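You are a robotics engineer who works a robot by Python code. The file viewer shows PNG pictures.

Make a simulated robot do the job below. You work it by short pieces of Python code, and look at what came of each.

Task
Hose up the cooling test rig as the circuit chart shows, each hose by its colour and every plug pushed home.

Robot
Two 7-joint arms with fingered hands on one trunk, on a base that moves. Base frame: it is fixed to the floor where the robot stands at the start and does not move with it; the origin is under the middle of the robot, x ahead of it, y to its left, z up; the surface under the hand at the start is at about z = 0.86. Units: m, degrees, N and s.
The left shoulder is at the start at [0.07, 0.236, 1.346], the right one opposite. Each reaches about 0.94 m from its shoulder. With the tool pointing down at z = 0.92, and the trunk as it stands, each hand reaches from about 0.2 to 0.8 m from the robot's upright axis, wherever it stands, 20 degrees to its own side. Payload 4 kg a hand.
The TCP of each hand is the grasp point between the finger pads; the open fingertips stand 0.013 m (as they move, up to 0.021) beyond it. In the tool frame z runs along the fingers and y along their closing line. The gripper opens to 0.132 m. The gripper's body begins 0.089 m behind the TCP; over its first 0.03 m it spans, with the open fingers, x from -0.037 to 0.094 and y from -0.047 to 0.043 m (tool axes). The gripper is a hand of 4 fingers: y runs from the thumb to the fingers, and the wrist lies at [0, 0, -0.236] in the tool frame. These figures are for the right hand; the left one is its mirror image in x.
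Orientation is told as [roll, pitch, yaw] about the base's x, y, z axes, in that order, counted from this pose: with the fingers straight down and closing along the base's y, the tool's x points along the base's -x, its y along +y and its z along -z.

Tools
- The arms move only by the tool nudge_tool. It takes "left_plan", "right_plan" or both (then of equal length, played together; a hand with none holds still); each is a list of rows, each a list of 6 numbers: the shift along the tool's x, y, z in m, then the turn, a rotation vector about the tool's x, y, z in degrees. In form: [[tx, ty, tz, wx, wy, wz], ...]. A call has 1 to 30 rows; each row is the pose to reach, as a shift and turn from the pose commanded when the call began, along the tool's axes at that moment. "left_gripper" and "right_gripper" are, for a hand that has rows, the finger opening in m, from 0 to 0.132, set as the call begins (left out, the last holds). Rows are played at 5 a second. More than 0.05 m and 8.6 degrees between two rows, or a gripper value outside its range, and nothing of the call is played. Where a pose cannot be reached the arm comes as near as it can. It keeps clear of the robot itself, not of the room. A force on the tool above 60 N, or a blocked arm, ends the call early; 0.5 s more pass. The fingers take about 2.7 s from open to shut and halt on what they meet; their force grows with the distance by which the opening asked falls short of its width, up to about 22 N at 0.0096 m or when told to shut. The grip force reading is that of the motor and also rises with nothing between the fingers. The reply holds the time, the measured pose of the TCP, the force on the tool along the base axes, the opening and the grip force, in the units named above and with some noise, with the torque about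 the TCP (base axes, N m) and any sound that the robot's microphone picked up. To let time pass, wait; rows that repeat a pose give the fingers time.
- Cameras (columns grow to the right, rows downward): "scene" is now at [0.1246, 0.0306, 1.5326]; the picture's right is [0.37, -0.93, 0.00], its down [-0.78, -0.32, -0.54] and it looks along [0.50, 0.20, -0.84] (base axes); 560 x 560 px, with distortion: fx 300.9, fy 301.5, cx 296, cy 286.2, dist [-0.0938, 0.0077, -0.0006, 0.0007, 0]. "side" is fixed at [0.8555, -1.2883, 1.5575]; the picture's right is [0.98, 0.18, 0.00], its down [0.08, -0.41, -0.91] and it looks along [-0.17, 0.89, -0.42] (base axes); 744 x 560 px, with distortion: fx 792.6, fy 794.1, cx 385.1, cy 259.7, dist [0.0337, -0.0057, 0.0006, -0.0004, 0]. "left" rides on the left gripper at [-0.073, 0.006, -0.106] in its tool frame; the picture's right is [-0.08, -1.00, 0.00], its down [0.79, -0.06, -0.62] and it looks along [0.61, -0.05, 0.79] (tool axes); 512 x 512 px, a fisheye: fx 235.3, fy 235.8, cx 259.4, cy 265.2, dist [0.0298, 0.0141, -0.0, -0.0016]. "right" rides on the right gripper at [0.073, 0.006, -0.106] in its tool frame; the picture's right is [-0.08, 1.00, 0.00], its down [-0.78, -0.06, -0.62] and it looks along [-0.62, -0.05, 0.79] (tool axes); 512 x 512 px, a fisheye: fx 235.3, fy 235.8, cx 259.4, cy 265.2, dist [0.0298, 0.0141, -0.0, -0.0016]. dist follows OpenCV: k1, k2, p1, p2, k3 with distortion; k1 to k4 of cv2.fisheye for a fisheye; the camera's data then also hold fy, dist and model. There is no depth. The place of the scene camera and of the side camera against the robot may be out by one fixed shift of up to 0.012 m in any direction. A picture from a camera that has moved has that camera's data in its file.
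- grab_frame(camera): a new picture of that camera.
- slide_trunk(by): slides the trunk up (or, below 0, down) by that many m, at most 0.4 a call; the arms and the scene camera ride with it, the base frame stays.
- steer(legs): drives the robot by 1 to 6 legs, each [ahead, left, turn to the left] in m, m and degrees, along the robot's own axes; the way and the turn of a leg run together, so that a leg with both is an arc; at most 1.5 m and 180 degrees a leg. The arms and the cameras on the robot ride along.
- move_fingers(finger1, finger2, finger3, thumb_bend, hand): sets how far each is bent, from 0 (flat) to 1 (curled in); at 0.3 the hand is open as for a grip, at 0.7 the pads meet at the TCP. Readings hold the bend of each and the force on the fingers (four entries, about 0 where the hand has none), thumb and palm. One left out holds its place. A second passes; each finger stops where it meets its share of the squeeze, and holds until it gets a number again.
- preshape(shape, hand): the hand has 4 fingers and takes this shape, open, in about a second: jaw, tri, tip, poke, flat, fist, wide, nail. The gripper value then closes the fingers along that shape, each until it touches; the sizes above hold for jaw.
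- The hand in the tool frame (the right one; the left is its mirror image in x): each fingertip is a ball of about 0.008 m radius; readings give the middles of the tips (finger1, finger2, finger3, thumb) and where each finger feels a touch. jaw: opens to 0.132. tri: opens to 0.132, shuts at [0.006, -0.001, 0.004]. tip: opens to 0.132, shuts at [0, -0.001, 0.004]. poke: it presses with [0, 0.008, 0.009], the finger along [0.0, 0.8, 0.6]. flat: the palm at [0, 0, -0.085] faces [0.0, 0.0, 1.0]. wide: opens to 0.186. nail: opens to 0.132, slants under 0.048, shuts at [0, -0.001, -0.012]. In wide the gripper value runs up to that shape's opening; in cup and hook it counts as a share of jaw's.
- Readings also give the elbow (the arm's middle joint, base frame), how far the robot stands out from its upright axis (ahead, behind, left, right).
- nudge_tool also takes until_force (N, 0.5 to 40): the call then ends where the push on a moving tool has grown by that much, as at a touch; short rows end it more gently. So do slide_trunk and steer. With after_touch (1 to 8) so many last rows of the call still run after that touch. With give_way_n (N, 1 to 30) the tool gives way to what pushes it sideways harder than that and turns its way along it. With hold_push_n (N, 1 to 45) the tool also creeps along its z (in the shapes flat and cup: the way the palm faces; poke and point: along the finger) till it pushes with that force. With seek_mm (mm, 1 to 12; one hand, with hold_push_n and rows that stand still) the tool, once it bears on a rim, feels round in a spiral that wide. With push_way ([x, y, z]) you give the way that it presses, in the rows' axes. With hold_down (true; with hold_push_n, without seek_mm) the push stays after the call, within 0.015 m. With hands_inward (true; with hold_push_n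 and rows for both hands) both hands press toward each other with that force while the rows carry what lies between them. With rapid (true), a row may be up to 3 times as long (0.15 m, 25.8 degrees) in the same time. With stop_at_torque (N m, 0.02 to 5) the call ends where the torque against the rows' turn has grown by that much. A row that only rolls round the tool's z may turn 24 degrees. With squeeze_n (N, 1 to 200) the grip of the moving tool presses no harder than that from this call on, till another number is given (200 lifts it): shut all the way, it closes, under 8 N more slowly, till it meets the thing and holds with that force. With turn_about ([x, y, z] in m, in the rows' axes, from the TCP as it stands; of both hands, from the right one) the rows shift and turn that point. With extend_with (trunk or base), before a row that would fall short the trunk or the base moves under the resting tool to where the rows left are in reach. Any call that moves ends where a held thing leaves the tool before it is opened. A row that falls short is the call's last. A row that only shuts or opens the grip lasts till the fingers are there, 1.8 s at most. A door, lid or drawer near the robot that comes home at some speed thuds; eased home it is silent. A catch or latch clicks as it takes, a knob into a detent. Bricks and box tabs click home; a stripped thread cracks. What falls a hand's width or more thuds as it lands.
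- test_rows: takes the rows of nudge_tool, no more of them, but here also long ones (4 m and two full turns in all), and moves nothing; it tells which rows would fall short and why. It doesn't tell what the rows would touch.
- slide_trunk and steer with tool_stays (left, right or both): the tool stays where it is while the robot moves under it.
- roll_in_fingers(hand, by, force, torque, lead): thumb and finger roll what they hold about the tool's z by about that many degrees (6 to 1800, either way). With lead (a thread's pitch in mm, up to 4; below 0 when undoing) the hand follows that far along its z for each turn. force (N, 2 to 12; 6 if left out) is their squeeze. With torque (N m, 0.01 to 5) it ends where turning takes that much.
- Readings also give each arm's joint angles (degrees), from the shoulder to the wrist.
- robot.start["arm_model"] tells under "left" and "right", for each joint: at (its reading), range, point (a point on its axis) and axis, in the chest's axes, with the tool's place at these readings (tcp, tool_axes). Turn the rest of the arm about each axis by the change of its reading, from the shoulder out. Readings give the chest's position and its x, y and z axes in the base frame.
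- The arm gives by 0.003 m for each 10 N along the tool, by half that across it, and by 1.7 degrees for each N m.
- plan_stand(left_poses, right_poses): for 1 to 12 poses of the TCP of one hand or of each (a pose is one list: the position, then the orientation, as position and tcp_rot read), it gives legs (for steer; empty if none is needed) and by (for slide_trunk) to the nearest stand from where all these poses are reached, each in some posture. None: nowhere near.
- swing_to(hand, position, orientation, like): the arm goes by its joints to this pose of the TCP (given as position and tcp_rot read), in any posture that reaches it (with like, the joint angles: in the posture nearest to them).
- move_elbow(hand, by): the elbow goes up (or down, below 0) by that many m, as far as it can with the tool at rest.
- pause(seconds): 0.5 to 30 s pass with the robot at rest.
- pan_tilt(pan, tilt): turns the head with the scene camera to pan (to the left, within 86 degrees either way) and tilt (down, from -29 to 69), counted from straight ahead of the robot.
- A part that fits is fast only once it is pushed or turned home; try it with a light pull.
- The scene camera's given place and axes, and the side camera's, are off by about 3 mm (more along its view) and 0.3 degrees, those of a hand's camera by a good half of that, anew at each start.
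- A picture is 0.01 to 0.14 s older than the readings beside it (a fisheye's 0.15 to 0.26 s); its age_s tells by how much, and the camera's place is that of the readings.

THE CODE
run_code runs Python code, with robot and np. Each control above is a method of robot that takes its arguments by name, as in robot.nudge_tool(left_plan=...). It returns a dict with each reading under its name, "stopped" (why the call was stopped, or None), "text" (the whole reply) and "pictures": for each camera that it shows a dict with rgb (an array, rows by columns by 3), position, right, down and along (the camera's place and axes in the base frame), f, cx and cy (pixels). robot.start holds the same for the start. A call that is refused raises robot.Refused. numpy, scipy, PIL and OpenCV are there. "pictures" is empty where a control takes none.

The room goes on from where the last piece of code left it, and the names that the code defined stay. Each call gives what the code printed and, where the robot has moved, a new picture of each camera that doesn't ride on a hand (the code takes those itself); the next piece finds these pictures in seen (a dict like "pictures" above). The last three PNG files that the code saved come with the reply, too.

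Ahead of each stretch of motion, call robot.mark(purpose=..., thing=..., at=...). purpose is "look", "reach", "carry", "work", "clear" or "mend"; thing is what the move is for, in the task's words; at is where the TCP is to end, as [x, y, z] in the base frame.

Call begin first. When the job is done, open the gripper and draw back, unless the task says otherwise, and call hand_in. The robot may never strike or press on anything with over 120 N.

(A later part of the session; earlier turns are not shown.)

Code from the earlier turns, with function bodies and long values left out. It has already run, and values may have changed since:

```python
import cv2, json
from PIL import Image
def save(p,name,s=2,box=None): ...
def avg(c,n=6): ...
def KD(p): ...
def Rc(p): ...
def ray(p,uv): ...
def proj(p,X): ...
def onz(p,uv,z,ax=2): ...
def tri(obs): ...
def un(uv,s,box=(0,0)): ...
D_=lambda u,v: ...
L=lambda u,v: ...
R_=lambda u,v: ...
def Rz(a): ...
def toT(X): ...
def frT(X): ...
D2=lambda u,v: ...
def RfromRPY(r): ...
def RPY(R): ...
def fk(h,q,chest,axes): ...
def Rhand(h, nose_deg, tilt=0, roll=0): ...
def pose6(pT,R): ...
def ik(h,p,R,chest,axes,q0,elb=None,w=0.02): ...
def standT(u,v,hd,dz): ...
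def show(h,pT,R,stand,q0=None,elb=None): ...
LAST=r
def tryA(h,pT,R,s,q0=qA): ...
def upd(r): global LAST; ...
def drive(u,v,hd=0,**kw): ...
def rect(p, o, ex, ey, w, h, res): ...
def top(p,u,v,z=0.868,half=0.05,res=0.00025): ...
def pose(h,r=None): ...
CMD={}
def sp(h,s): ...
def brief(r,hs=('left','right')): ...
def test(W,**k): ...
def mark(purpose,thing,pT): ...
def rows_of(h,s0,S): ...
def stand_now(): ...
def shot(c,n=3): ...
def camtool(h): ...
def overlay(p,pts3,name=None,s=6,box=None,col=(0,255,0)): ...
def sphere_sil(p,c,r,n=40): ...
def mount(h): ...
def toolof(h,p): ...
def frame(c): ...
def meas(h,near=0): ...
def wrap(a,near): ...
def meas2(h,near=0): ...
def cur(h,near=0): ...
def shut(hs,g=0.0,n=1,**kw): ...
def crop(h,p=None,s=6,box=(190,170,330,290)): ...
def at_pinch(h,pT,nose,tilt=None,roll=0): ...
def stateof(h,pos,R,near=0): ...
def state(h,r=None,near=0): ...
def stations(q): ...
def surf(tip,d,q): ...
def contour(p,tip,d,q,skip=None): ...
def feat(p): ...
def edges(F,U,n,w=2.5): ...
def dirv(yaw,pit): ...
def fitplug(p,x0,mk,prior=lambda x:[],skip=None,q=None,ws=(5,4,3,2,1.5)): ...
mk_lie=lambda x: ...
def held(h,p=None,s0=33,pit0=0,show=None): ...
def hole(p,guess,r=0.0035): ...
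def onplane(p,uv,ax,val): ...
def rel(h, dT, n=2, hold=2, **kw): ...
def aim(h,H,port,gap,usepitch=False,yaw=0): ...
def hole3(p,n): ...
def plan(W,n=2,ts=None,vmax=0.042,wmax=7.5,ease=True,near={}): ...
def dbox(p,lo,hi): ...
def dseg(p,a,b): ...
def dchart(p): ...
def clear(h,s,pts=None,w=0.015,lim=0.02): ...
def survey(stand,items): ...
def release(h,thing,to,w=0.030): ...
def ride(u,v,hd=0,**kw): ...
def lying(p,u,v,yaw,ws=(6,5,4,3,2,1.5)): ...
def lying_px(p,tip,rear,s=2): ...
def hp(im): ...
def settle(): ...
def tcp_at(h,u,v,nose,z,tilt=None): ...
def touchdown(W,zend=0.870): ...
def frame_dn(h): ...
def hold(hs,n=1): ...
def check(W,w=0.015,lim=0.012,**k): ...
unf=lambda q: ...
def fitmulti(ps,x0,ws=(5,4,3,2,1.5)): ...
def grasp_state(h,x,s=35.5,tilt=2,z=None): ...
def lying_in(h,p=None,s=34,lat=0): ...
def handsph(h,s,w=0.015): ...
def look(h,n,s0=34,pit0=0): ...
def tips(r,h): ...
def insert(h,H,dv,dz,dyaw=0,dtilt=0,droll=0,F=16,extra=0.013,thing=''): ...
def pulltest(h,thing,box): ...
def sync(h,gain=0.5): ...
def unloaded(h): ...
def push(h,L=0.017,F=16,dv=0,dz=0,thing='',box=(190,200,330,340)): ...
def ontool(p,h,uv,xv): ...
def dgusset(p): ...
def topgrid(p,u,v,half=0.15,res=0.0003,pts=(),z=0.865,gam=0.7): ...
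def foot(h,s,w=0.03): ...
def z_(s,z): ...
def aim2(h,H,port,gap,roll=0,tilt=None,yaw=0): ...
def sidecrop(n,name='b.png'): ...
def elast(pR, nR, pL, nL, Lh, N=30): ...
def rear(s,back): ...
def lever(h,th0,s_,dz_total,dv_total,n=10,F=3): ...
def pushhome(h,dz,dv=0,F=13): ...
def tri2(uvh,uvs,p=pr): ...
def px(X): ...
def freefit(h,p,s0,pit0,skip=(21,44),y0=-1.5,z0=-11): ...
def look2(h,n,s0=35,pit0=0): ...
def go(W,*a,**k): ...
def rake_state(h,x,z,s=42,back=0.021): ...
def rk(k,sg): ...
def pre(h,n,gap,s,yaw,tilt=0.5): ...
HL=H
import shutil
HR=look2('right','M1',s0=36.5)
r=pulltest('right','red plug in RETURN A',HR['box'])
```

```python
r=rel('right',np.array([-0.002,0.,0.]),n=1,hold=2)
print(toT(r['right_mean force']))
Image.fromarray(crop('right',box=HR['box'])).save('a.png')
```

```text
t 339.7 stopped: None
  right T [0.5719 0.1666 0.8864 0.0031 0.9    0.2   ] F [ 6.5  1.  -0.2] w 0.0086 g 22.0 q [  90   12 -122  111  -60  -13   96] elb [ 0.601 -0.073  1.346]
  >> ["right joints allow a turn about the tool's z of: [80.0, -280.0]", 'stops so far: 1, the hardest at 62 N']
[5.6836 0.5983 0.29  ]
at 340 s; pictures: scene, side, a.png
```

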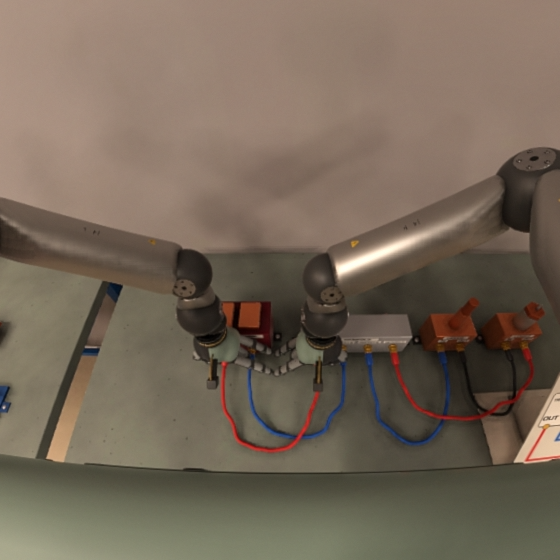

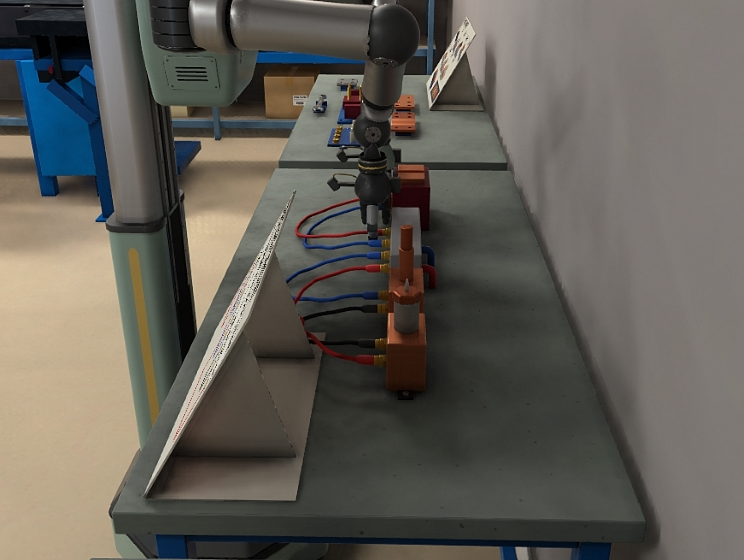

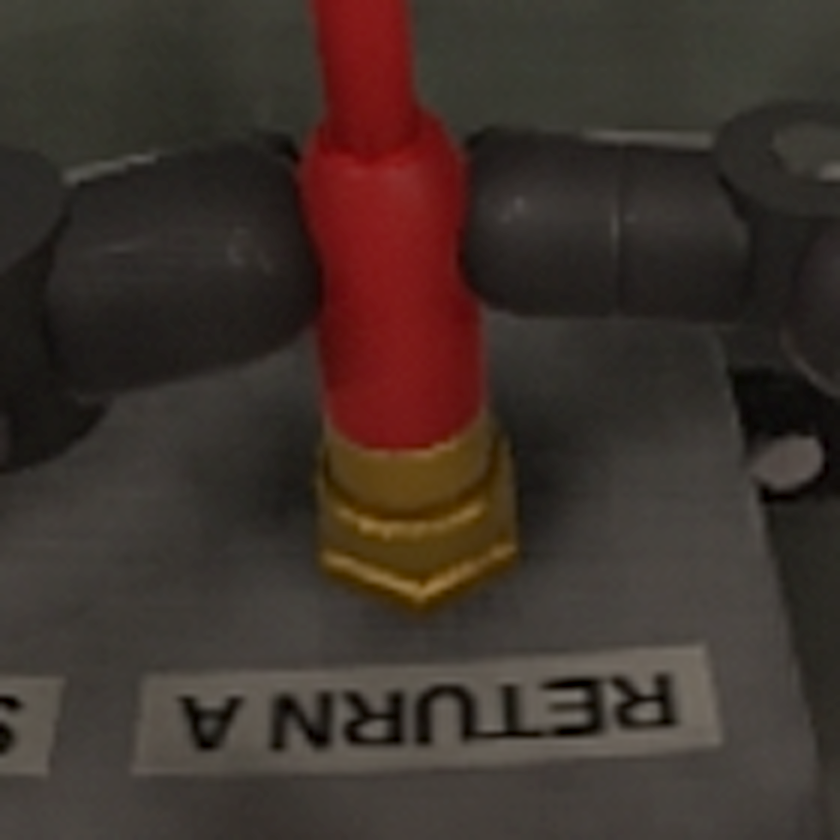

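```python
eL=np.array([0.50,0.50,1.09,0.,0.5,0.])
c=release('left','red plug in TRANSFORMER OUT',eL,w=0.022)
tips(LAST,'left'); print(c)
WL={'left':[c+np.array([-0.004,0.0,0.022,0,0,0]),c+np.array([-0.018,0.006,0.075,0,0,0]),eL]}
fl=np.abs(np.array(LAST['left_finger forces'])).max()
print('max finger force',fl)
if fl<2.5:
    r=go(WL,vmax=0.035)
    tips(r,'left'); brief(r,['right'])
```

```text
t 341.2 stopped: None
  left T [ 0.5739  0.3723  0.8861  0.0991  0.5    -0.1   ] F [-0.4  0.2  0.5] w 0.0227 g 0.1 q [  89   34 -124  119  -59  -17   81] elb [0.561 0.618 1.346]
  >> ["left joints allow a turn about the tool's z of: [260.0, -90.0]", 'stops so far: 1, the hardest at 62 N']
   left ff [0.1, 0.1, 0.0, 0.1, 0.1, 0.0] touch None bend [0.02, 0.69, 0.02, 0.52]
[ 0.5748  0.3726  0.8873  0.1125  0.5137 -0.1063]
max finger force 0.1
t 343.6 stopped: None
  left T [ 0.5226  0.4336  1.0471  0.0991  0.5    -0.1   ] F [-1.1  0.1  0. ] w 0.0227 g 0.0 q [  98   55 -101  144  -83   -2   89] elb [0.484 0.712 1.398]
  >> ['left hand out of reach, approached as far as the arm can: row 8 (row 8: joint 4, 5 at its end (1 is at the shoulder); short by 0.011 m and 0.0 degrees)', "left joints allow a turn about the tool's z of: [260.0, -80.0]", 'stops so far: 1, the hardest at 62 N']
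   !! off command left [ 0.0224 -0.0664 -0.0423  0.113   0.0483 -0.1733]
   left ff [0.0, 0.1, 0.1, 0.1, 0.0, 0.0] touch None bend [0.02, 0.69, 0.01, 0.53]
t 343.6 stopped: None
  right T [0.5717 0.167  0.8859 0.0024 0.7    0.2   ] F [3.3 0.3 1.2] w 0.0086 g 22.1 q [  89   12 -122  111  -59  -13   96] elb [ 0.605 -0.072  1.349]
  >> ['left hand out of reach, approached as far as the arm can: row 8 (row 8: joint 4, 5 at its end (1 is at the shoulder); short by 0.011 m and 0.0 degrees)', "left joints allow a turn about the tool's z of: [260.0, -80.0]", 'stops so far: 1, the hardest at 62 N']
at 344 s; pictures: scene, side
```

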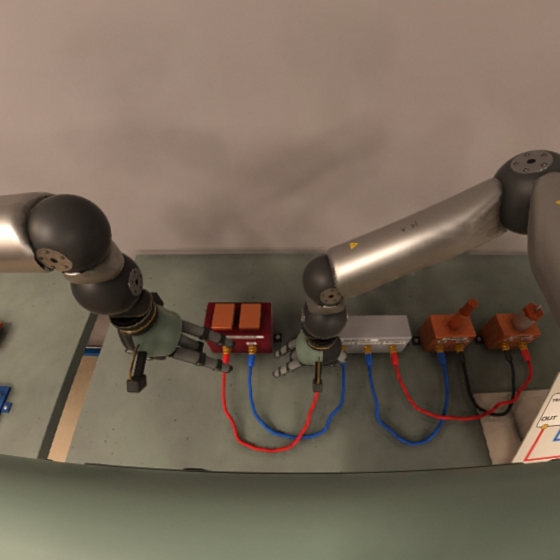

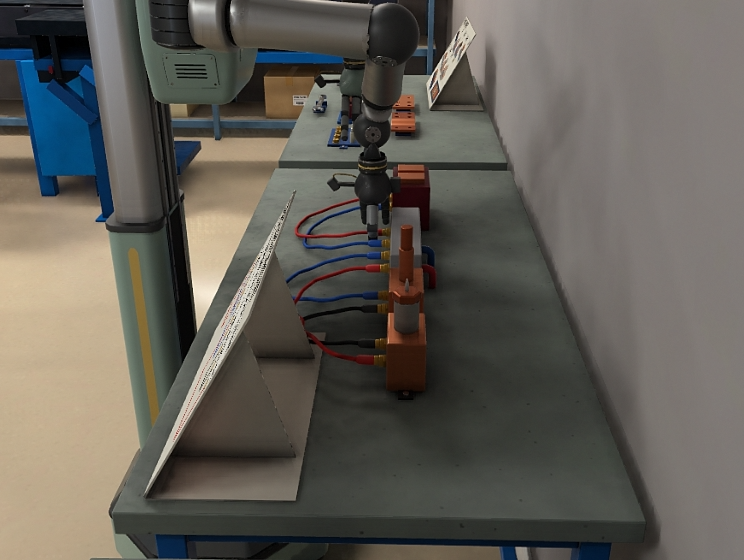

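```python
CMD.pop('left',None)
eR=np.array([0.556,0.160,1.02,0.,0.7,0.])
c=release('right','red plug in RETURN A',eR,w=0.022)
tips(LAST,'right'); print(c)
WR={'right':[c+np.array([-0.004,0.0,0.022,0,0,0]),c+np.array([-0.012,-0.002,0.075,0,0,0]),eR]}
fl=np.abs(np.array(LAST['right_finger forces'])).max()
print('max finger force',fl); test(WR,vmax=0.035)
if fl<2.5:
    r=go(WR,vmax=0.035)
    tips(r,'right'); brief(r,['left'])
```

```text
t 345.3 stopped: None
  right T [0.5701 0.1684 0.8868 0.1012 0.7    0.1   ] F [-0.8  0.   0.3] w 0.0224 g 0.1 q [  89   12 -123  111  -59  -13   96] elb [ 0.605 -0.072  1.349]
  >> ["right joints allow a turn about the tool's z of: [80.0, -280.0]", 'stops so far: 1, the hardest at 62 N']
   right ff [0.0, 0.1, 0.0, 0.0, 0.1, 0.0] touch None bend [0.05, 0.69, 0.06, 0.53]
[0.5701 0.1683 0.887  0.1026 0.615  0.1521]
max finger force 0.1
5 rows: every row is in reach
right fingertips at the last pose, as now bent (base frame): [[0.485, 0.337, 1.029], [0.52, 0.262, 1.03], [0.53, 0.343, 1.028], [0.526, 0.222, 1.032]]
t 346.8 stopped: None
  right T [0.5554 0.158  1.0197 0.0024 0.7    0.2   ] F [0.4 0.3 0. ] w 0.0216 g 0.1 q [ 103   18 -112  126  -69   -1  106] elb [ 0.593 -0.101  1.437]
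  >> ["right joints allow a turn about the tool's z of: [60.0, -280.0]", 'stops so far: 1, the hardest at 62 N']
   right ff [0.1, 0.0, 0.0, 0.0, 0.1, 0.1] touch None bend [0.02, 0.69, 0.01, 0.53]
t 346.8 stopped: None
  left T [ 0.5224  0.435   1.0464  0.0991  0.5    -0.1   ] F [ 0.6  0.9 -0.2] w 0.0227 g 0.0 q [  98   55 -101  144  -83   -2   89] elb [0.483 0.712 1.397]
  >> ["right joints allow a turn about the tool's z of: [60.0, -280.0]", 'stops so far: 1, the hardest at 62 N']
at 347 s; pictures: scene, side
```

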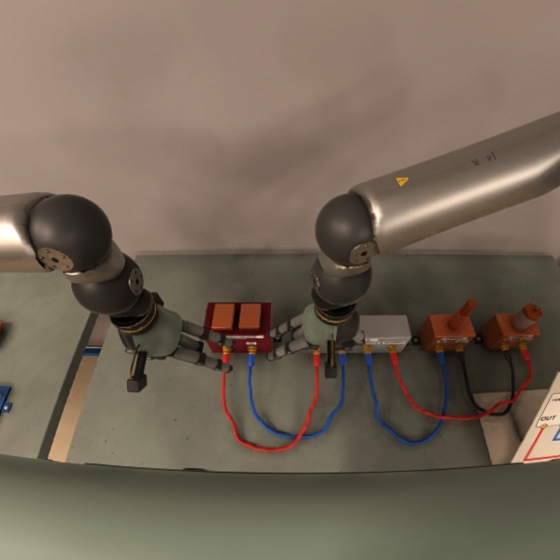

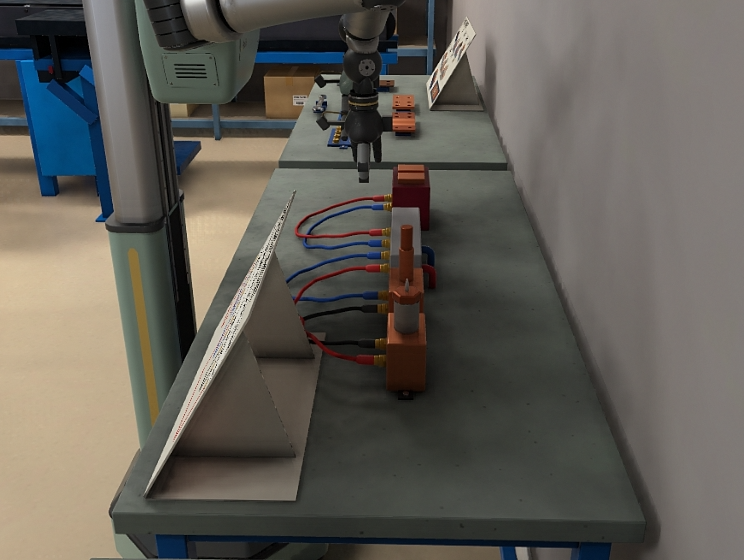

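```python
sd=np.mean([robot.grab_frame(camera='side')['pictures']['side']['rgb'] if False else frame('side')['rgb'] for i in range(8)],0)
im=sd[180:385,335:445]
im=cv2.resize(im,None,fx=6,fy=6,interpolation=cv2.INTER_CUBIC)
Image.fromarray(np.clip(255*(np.clip(im,0,255)/255.)**0.7,0,255).astype(np.uint8)).save('a.png')
pr=np.mean([frame('right')['rgb'] for i in range(4)],0); pl=np.mean([frame('left')['rgb'] for i in range(4)],0)
im=np.hstack([pl[::-1,::-1],pr[::-1,::-1]]); im=cv2.resize(im,None,fx=1.8,fy=1.8,interpolation=cv2.INTER_CUBIC)
Image.fromarray(np.clip(255*(np.clip(im,0,255)/255.)**0.7,0,255).astype(np.uint8)).save('b.png')
im=robot.start['pictures']['scene']['rgb']
Image.fromarray(cv2.resize(im,None,fx=2.2,fy=2.2,interpolation=cv2.INTER_CUBIC)).save('c.png')
import os; print(sorted(f for f in os.listdir('.') if f.endswith('.png')))
```

```text
['a.png', 'b.png', 'c.png']
at 347 s; pictures: a.png, b.png, c.png
```

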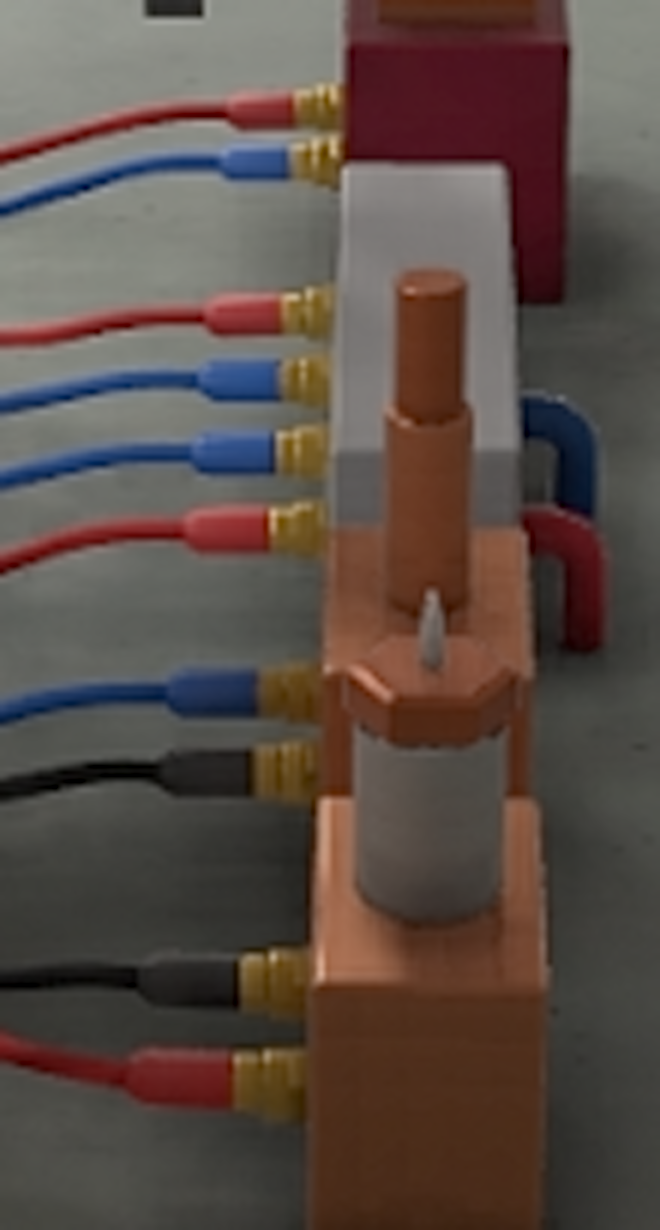

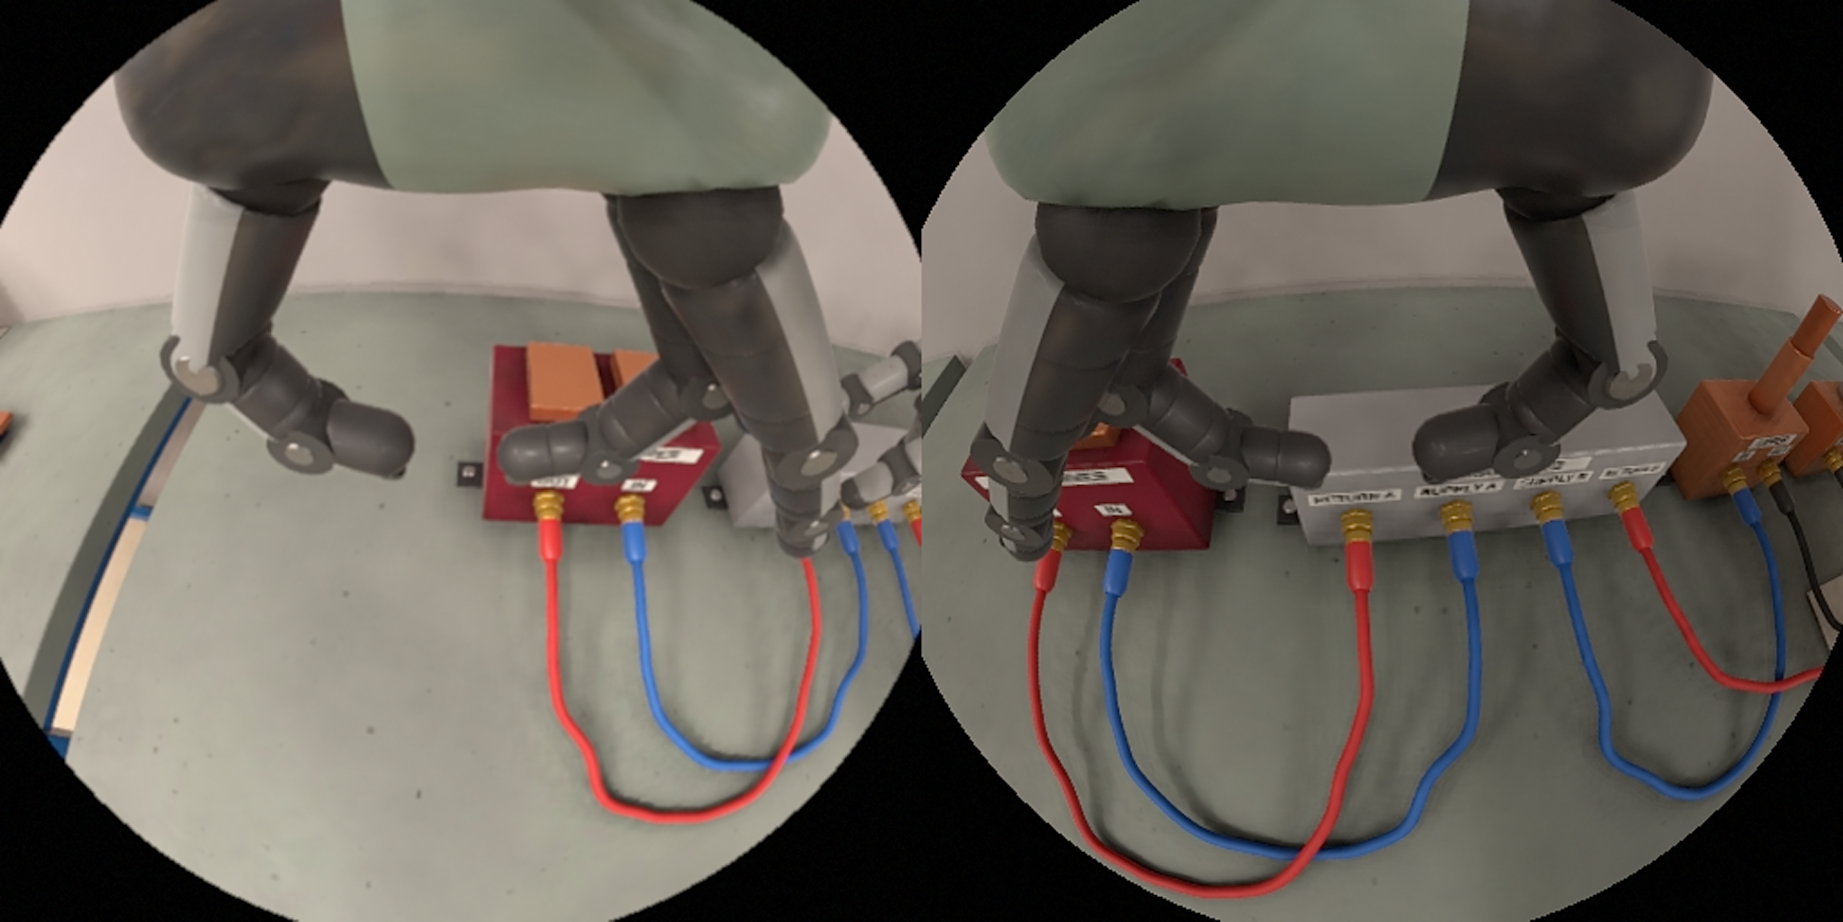

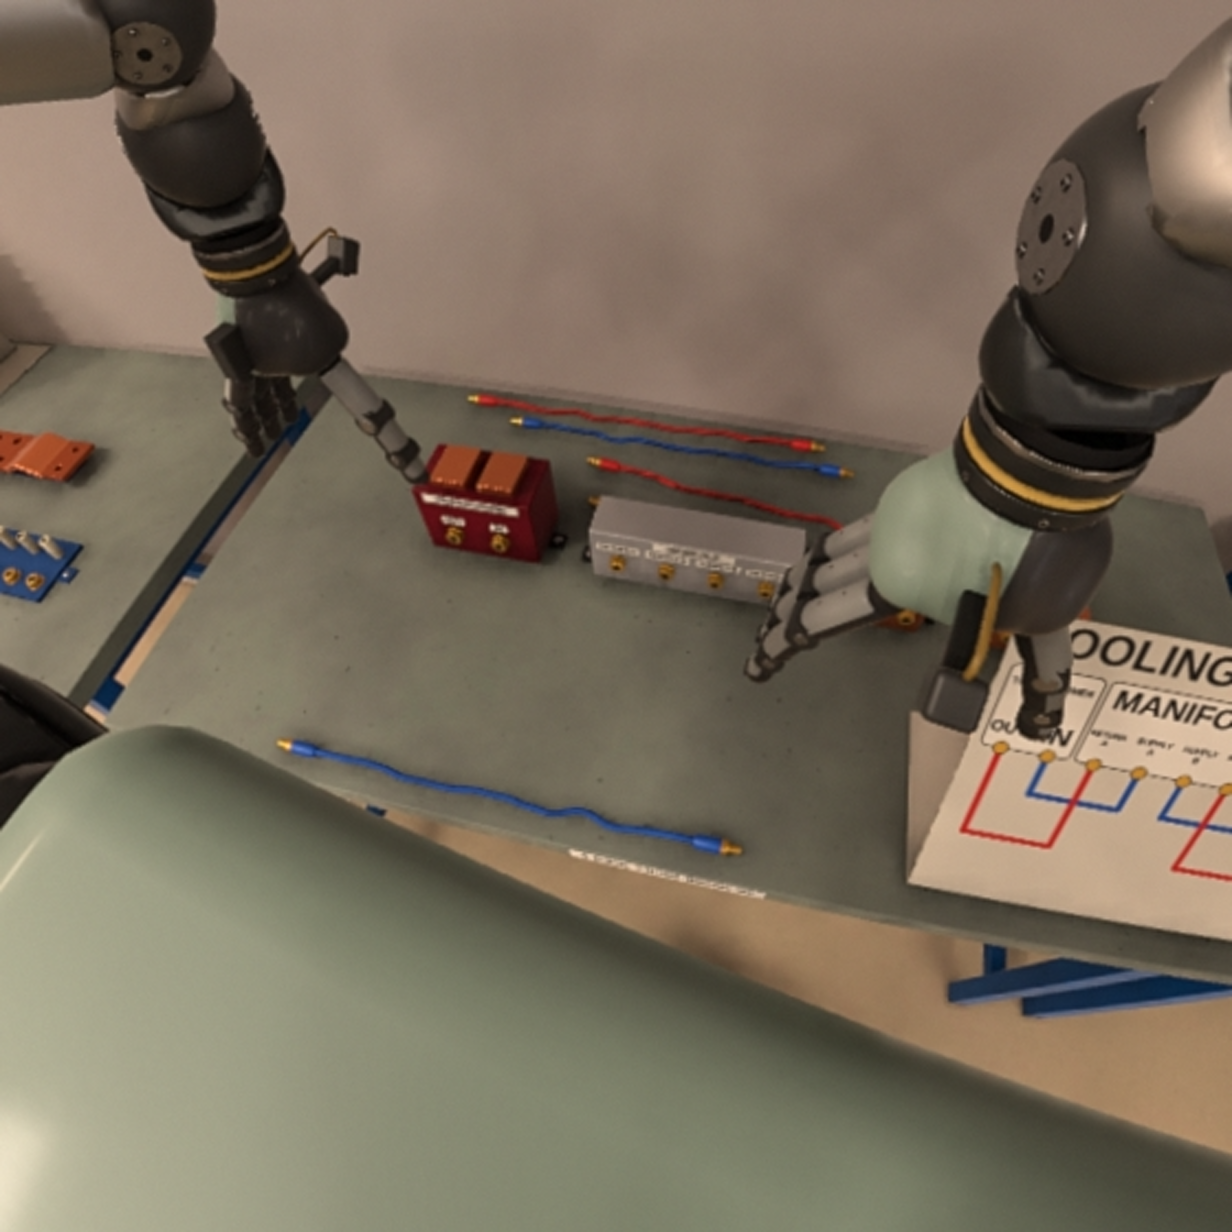

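```python
print(LAST['trunk travel left (down, up)'])
mark('clear','hands clear of the cooling rig',np.array([0.555,0.158,1.12,0,0,0.]))
rows=[[0,0,-z,0,0,0] for z in (0.02,0.05,0.08,0.10)]
if LAST['trunk travel left (down, up)'][1]>0.08:
    r=upd(robot.nudge_tool(left_plan=rows,right_plan=rows,left_gripper=0.08,right_gripper=0.08,extend_with='trunk'))
    CMD.clear(); brief(r,['left','right'])
sd=np.mean([frame('side')['rgb'] for i in range(8)],0)
im=cv2.resize(sd[180:385,335:445],None,fx=6,fy=6,interpolation=cv2.INTER_CUBIC)
Image.fromarray(np.clip(255*(np.clip(im,0,255)/255.)**0.7,0,255).astype(np.uint8)).save('a.png')
s0_=robot.start['pictures']['side']['rgb'].astype(float)
Image.fromarray(np.clip(0.5*(s0_+sd),0,255).astype(np.uint8)).resize((1488,1120),Image.BICUBIC).save('b.png')
```

```text
[-0.85, 0.09]
t 350.5 stopped: None
  left T [ 0.526   0.4365  1.1444  0.099   0.3    -0.2   ] F [-0.4 -0.  -0.2] w 0.0798 g 0.1 q [ 101   55 -101  144  -83    2   88] elb [0.475 0.711 1.49 ]
  right T [0.5549 0.1556 1.1211 0.1024 0.7    0.2   ] F [0.  0.1 0.1] w 0.0794 g 0.0 q [ 106   18 -110  128  -69    2  108] elb [ 0.587 -0.107  1.537]
  >> ["left joints allow a turn about the tool's z of: [0.0, 0.0]", "right joints allow a turn about the tool's z of: [60.0, -280.0]", 'moved under the tool (ahead, left, up): [0.0, 0.0, 0.08]', 'stops so far: 1, the hardest at 62 N']
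at 350 s; pictures: scene, side, a.png, b.png
```

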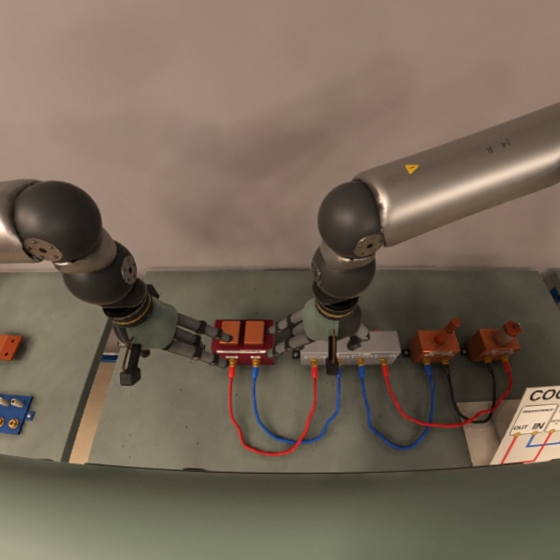

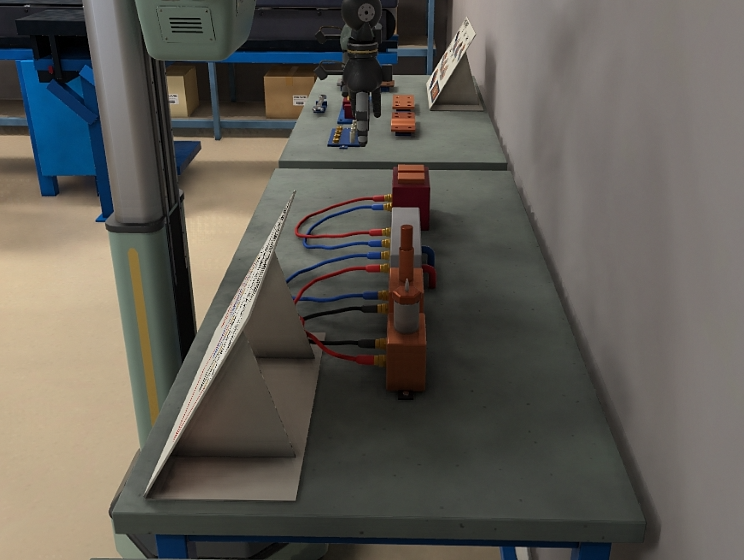

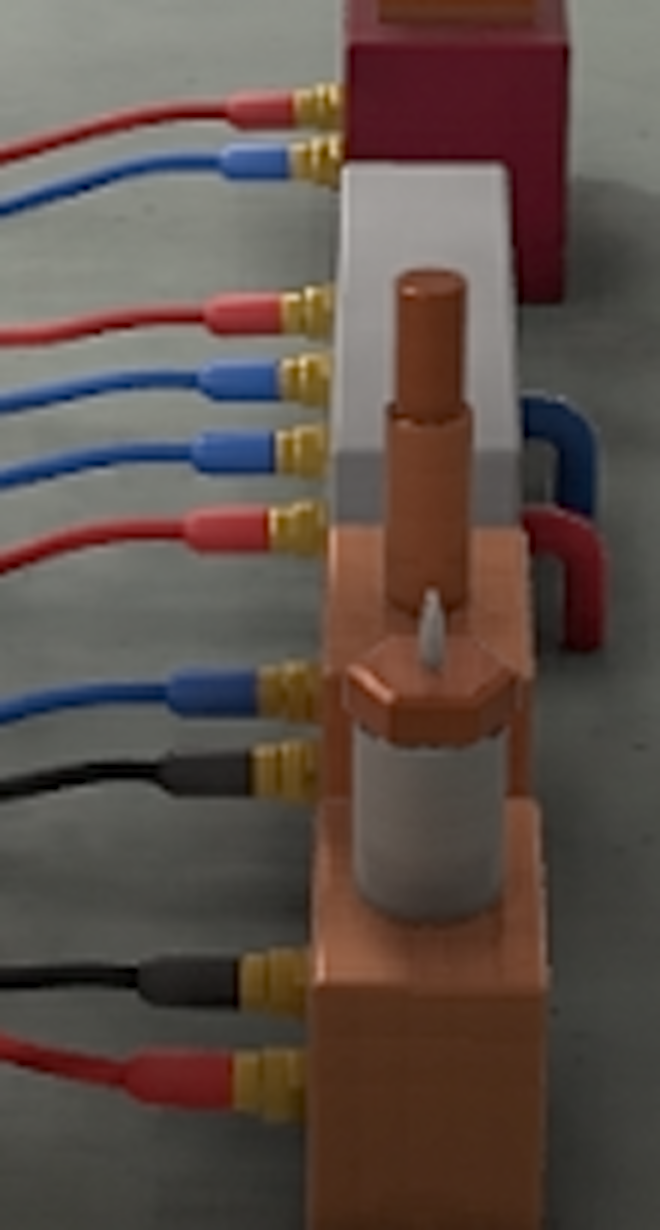

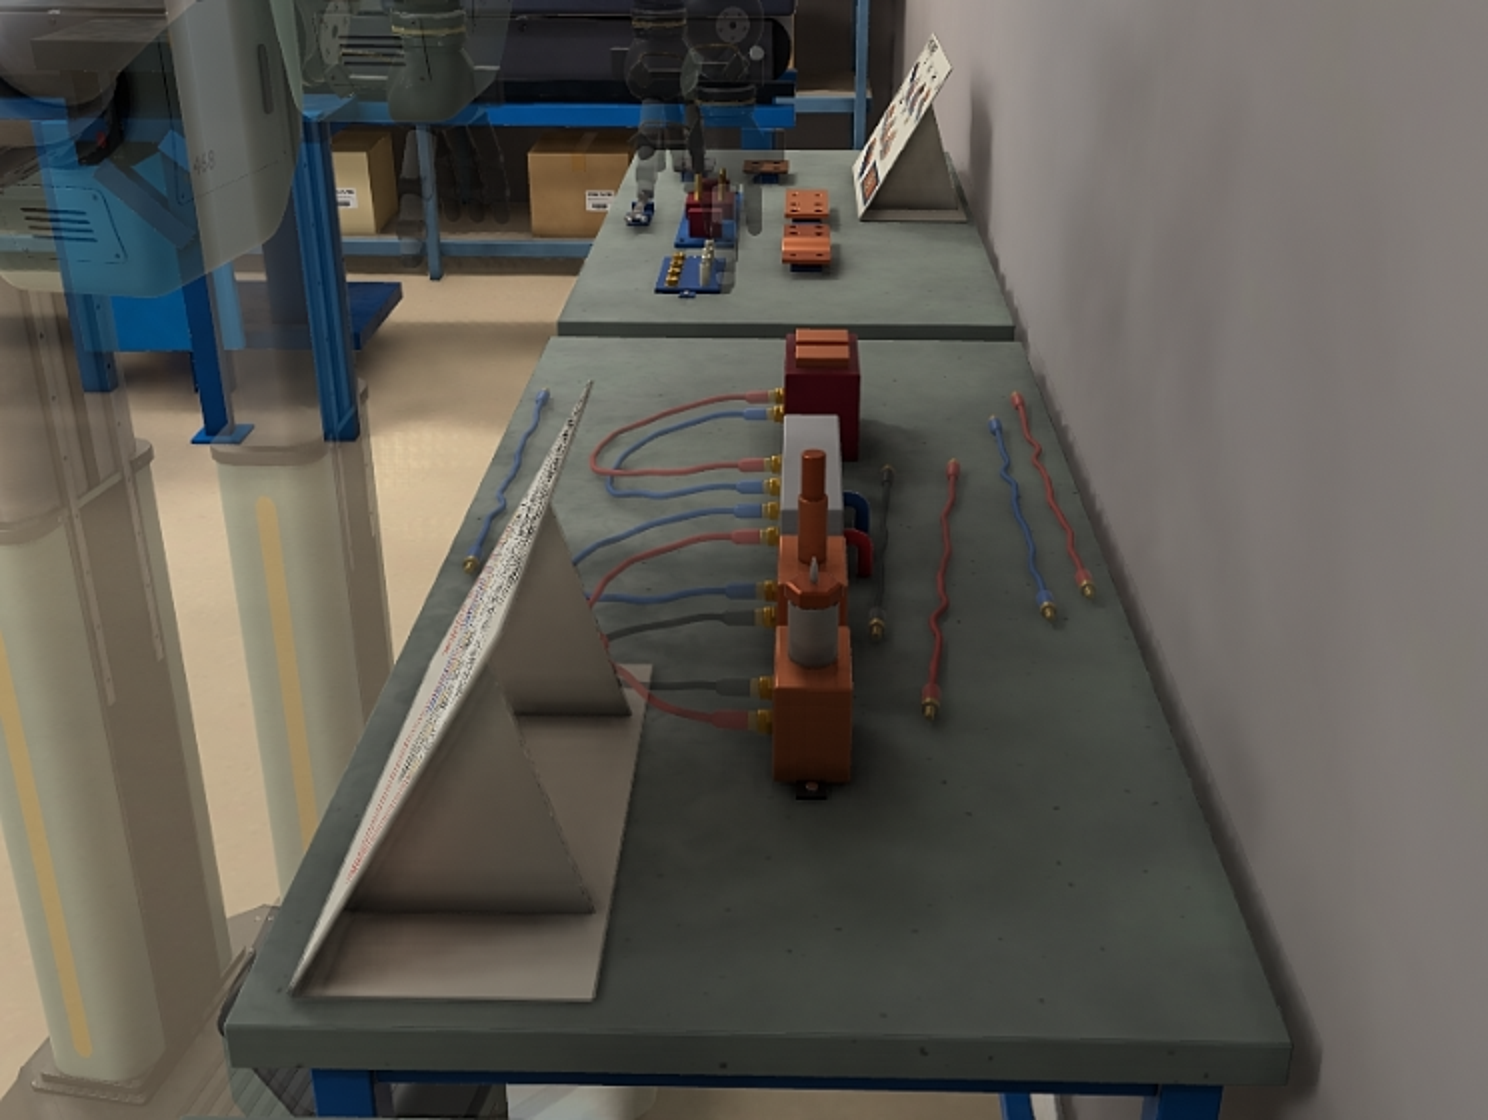

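Request:
hand_in()

```text
Handed in.
```

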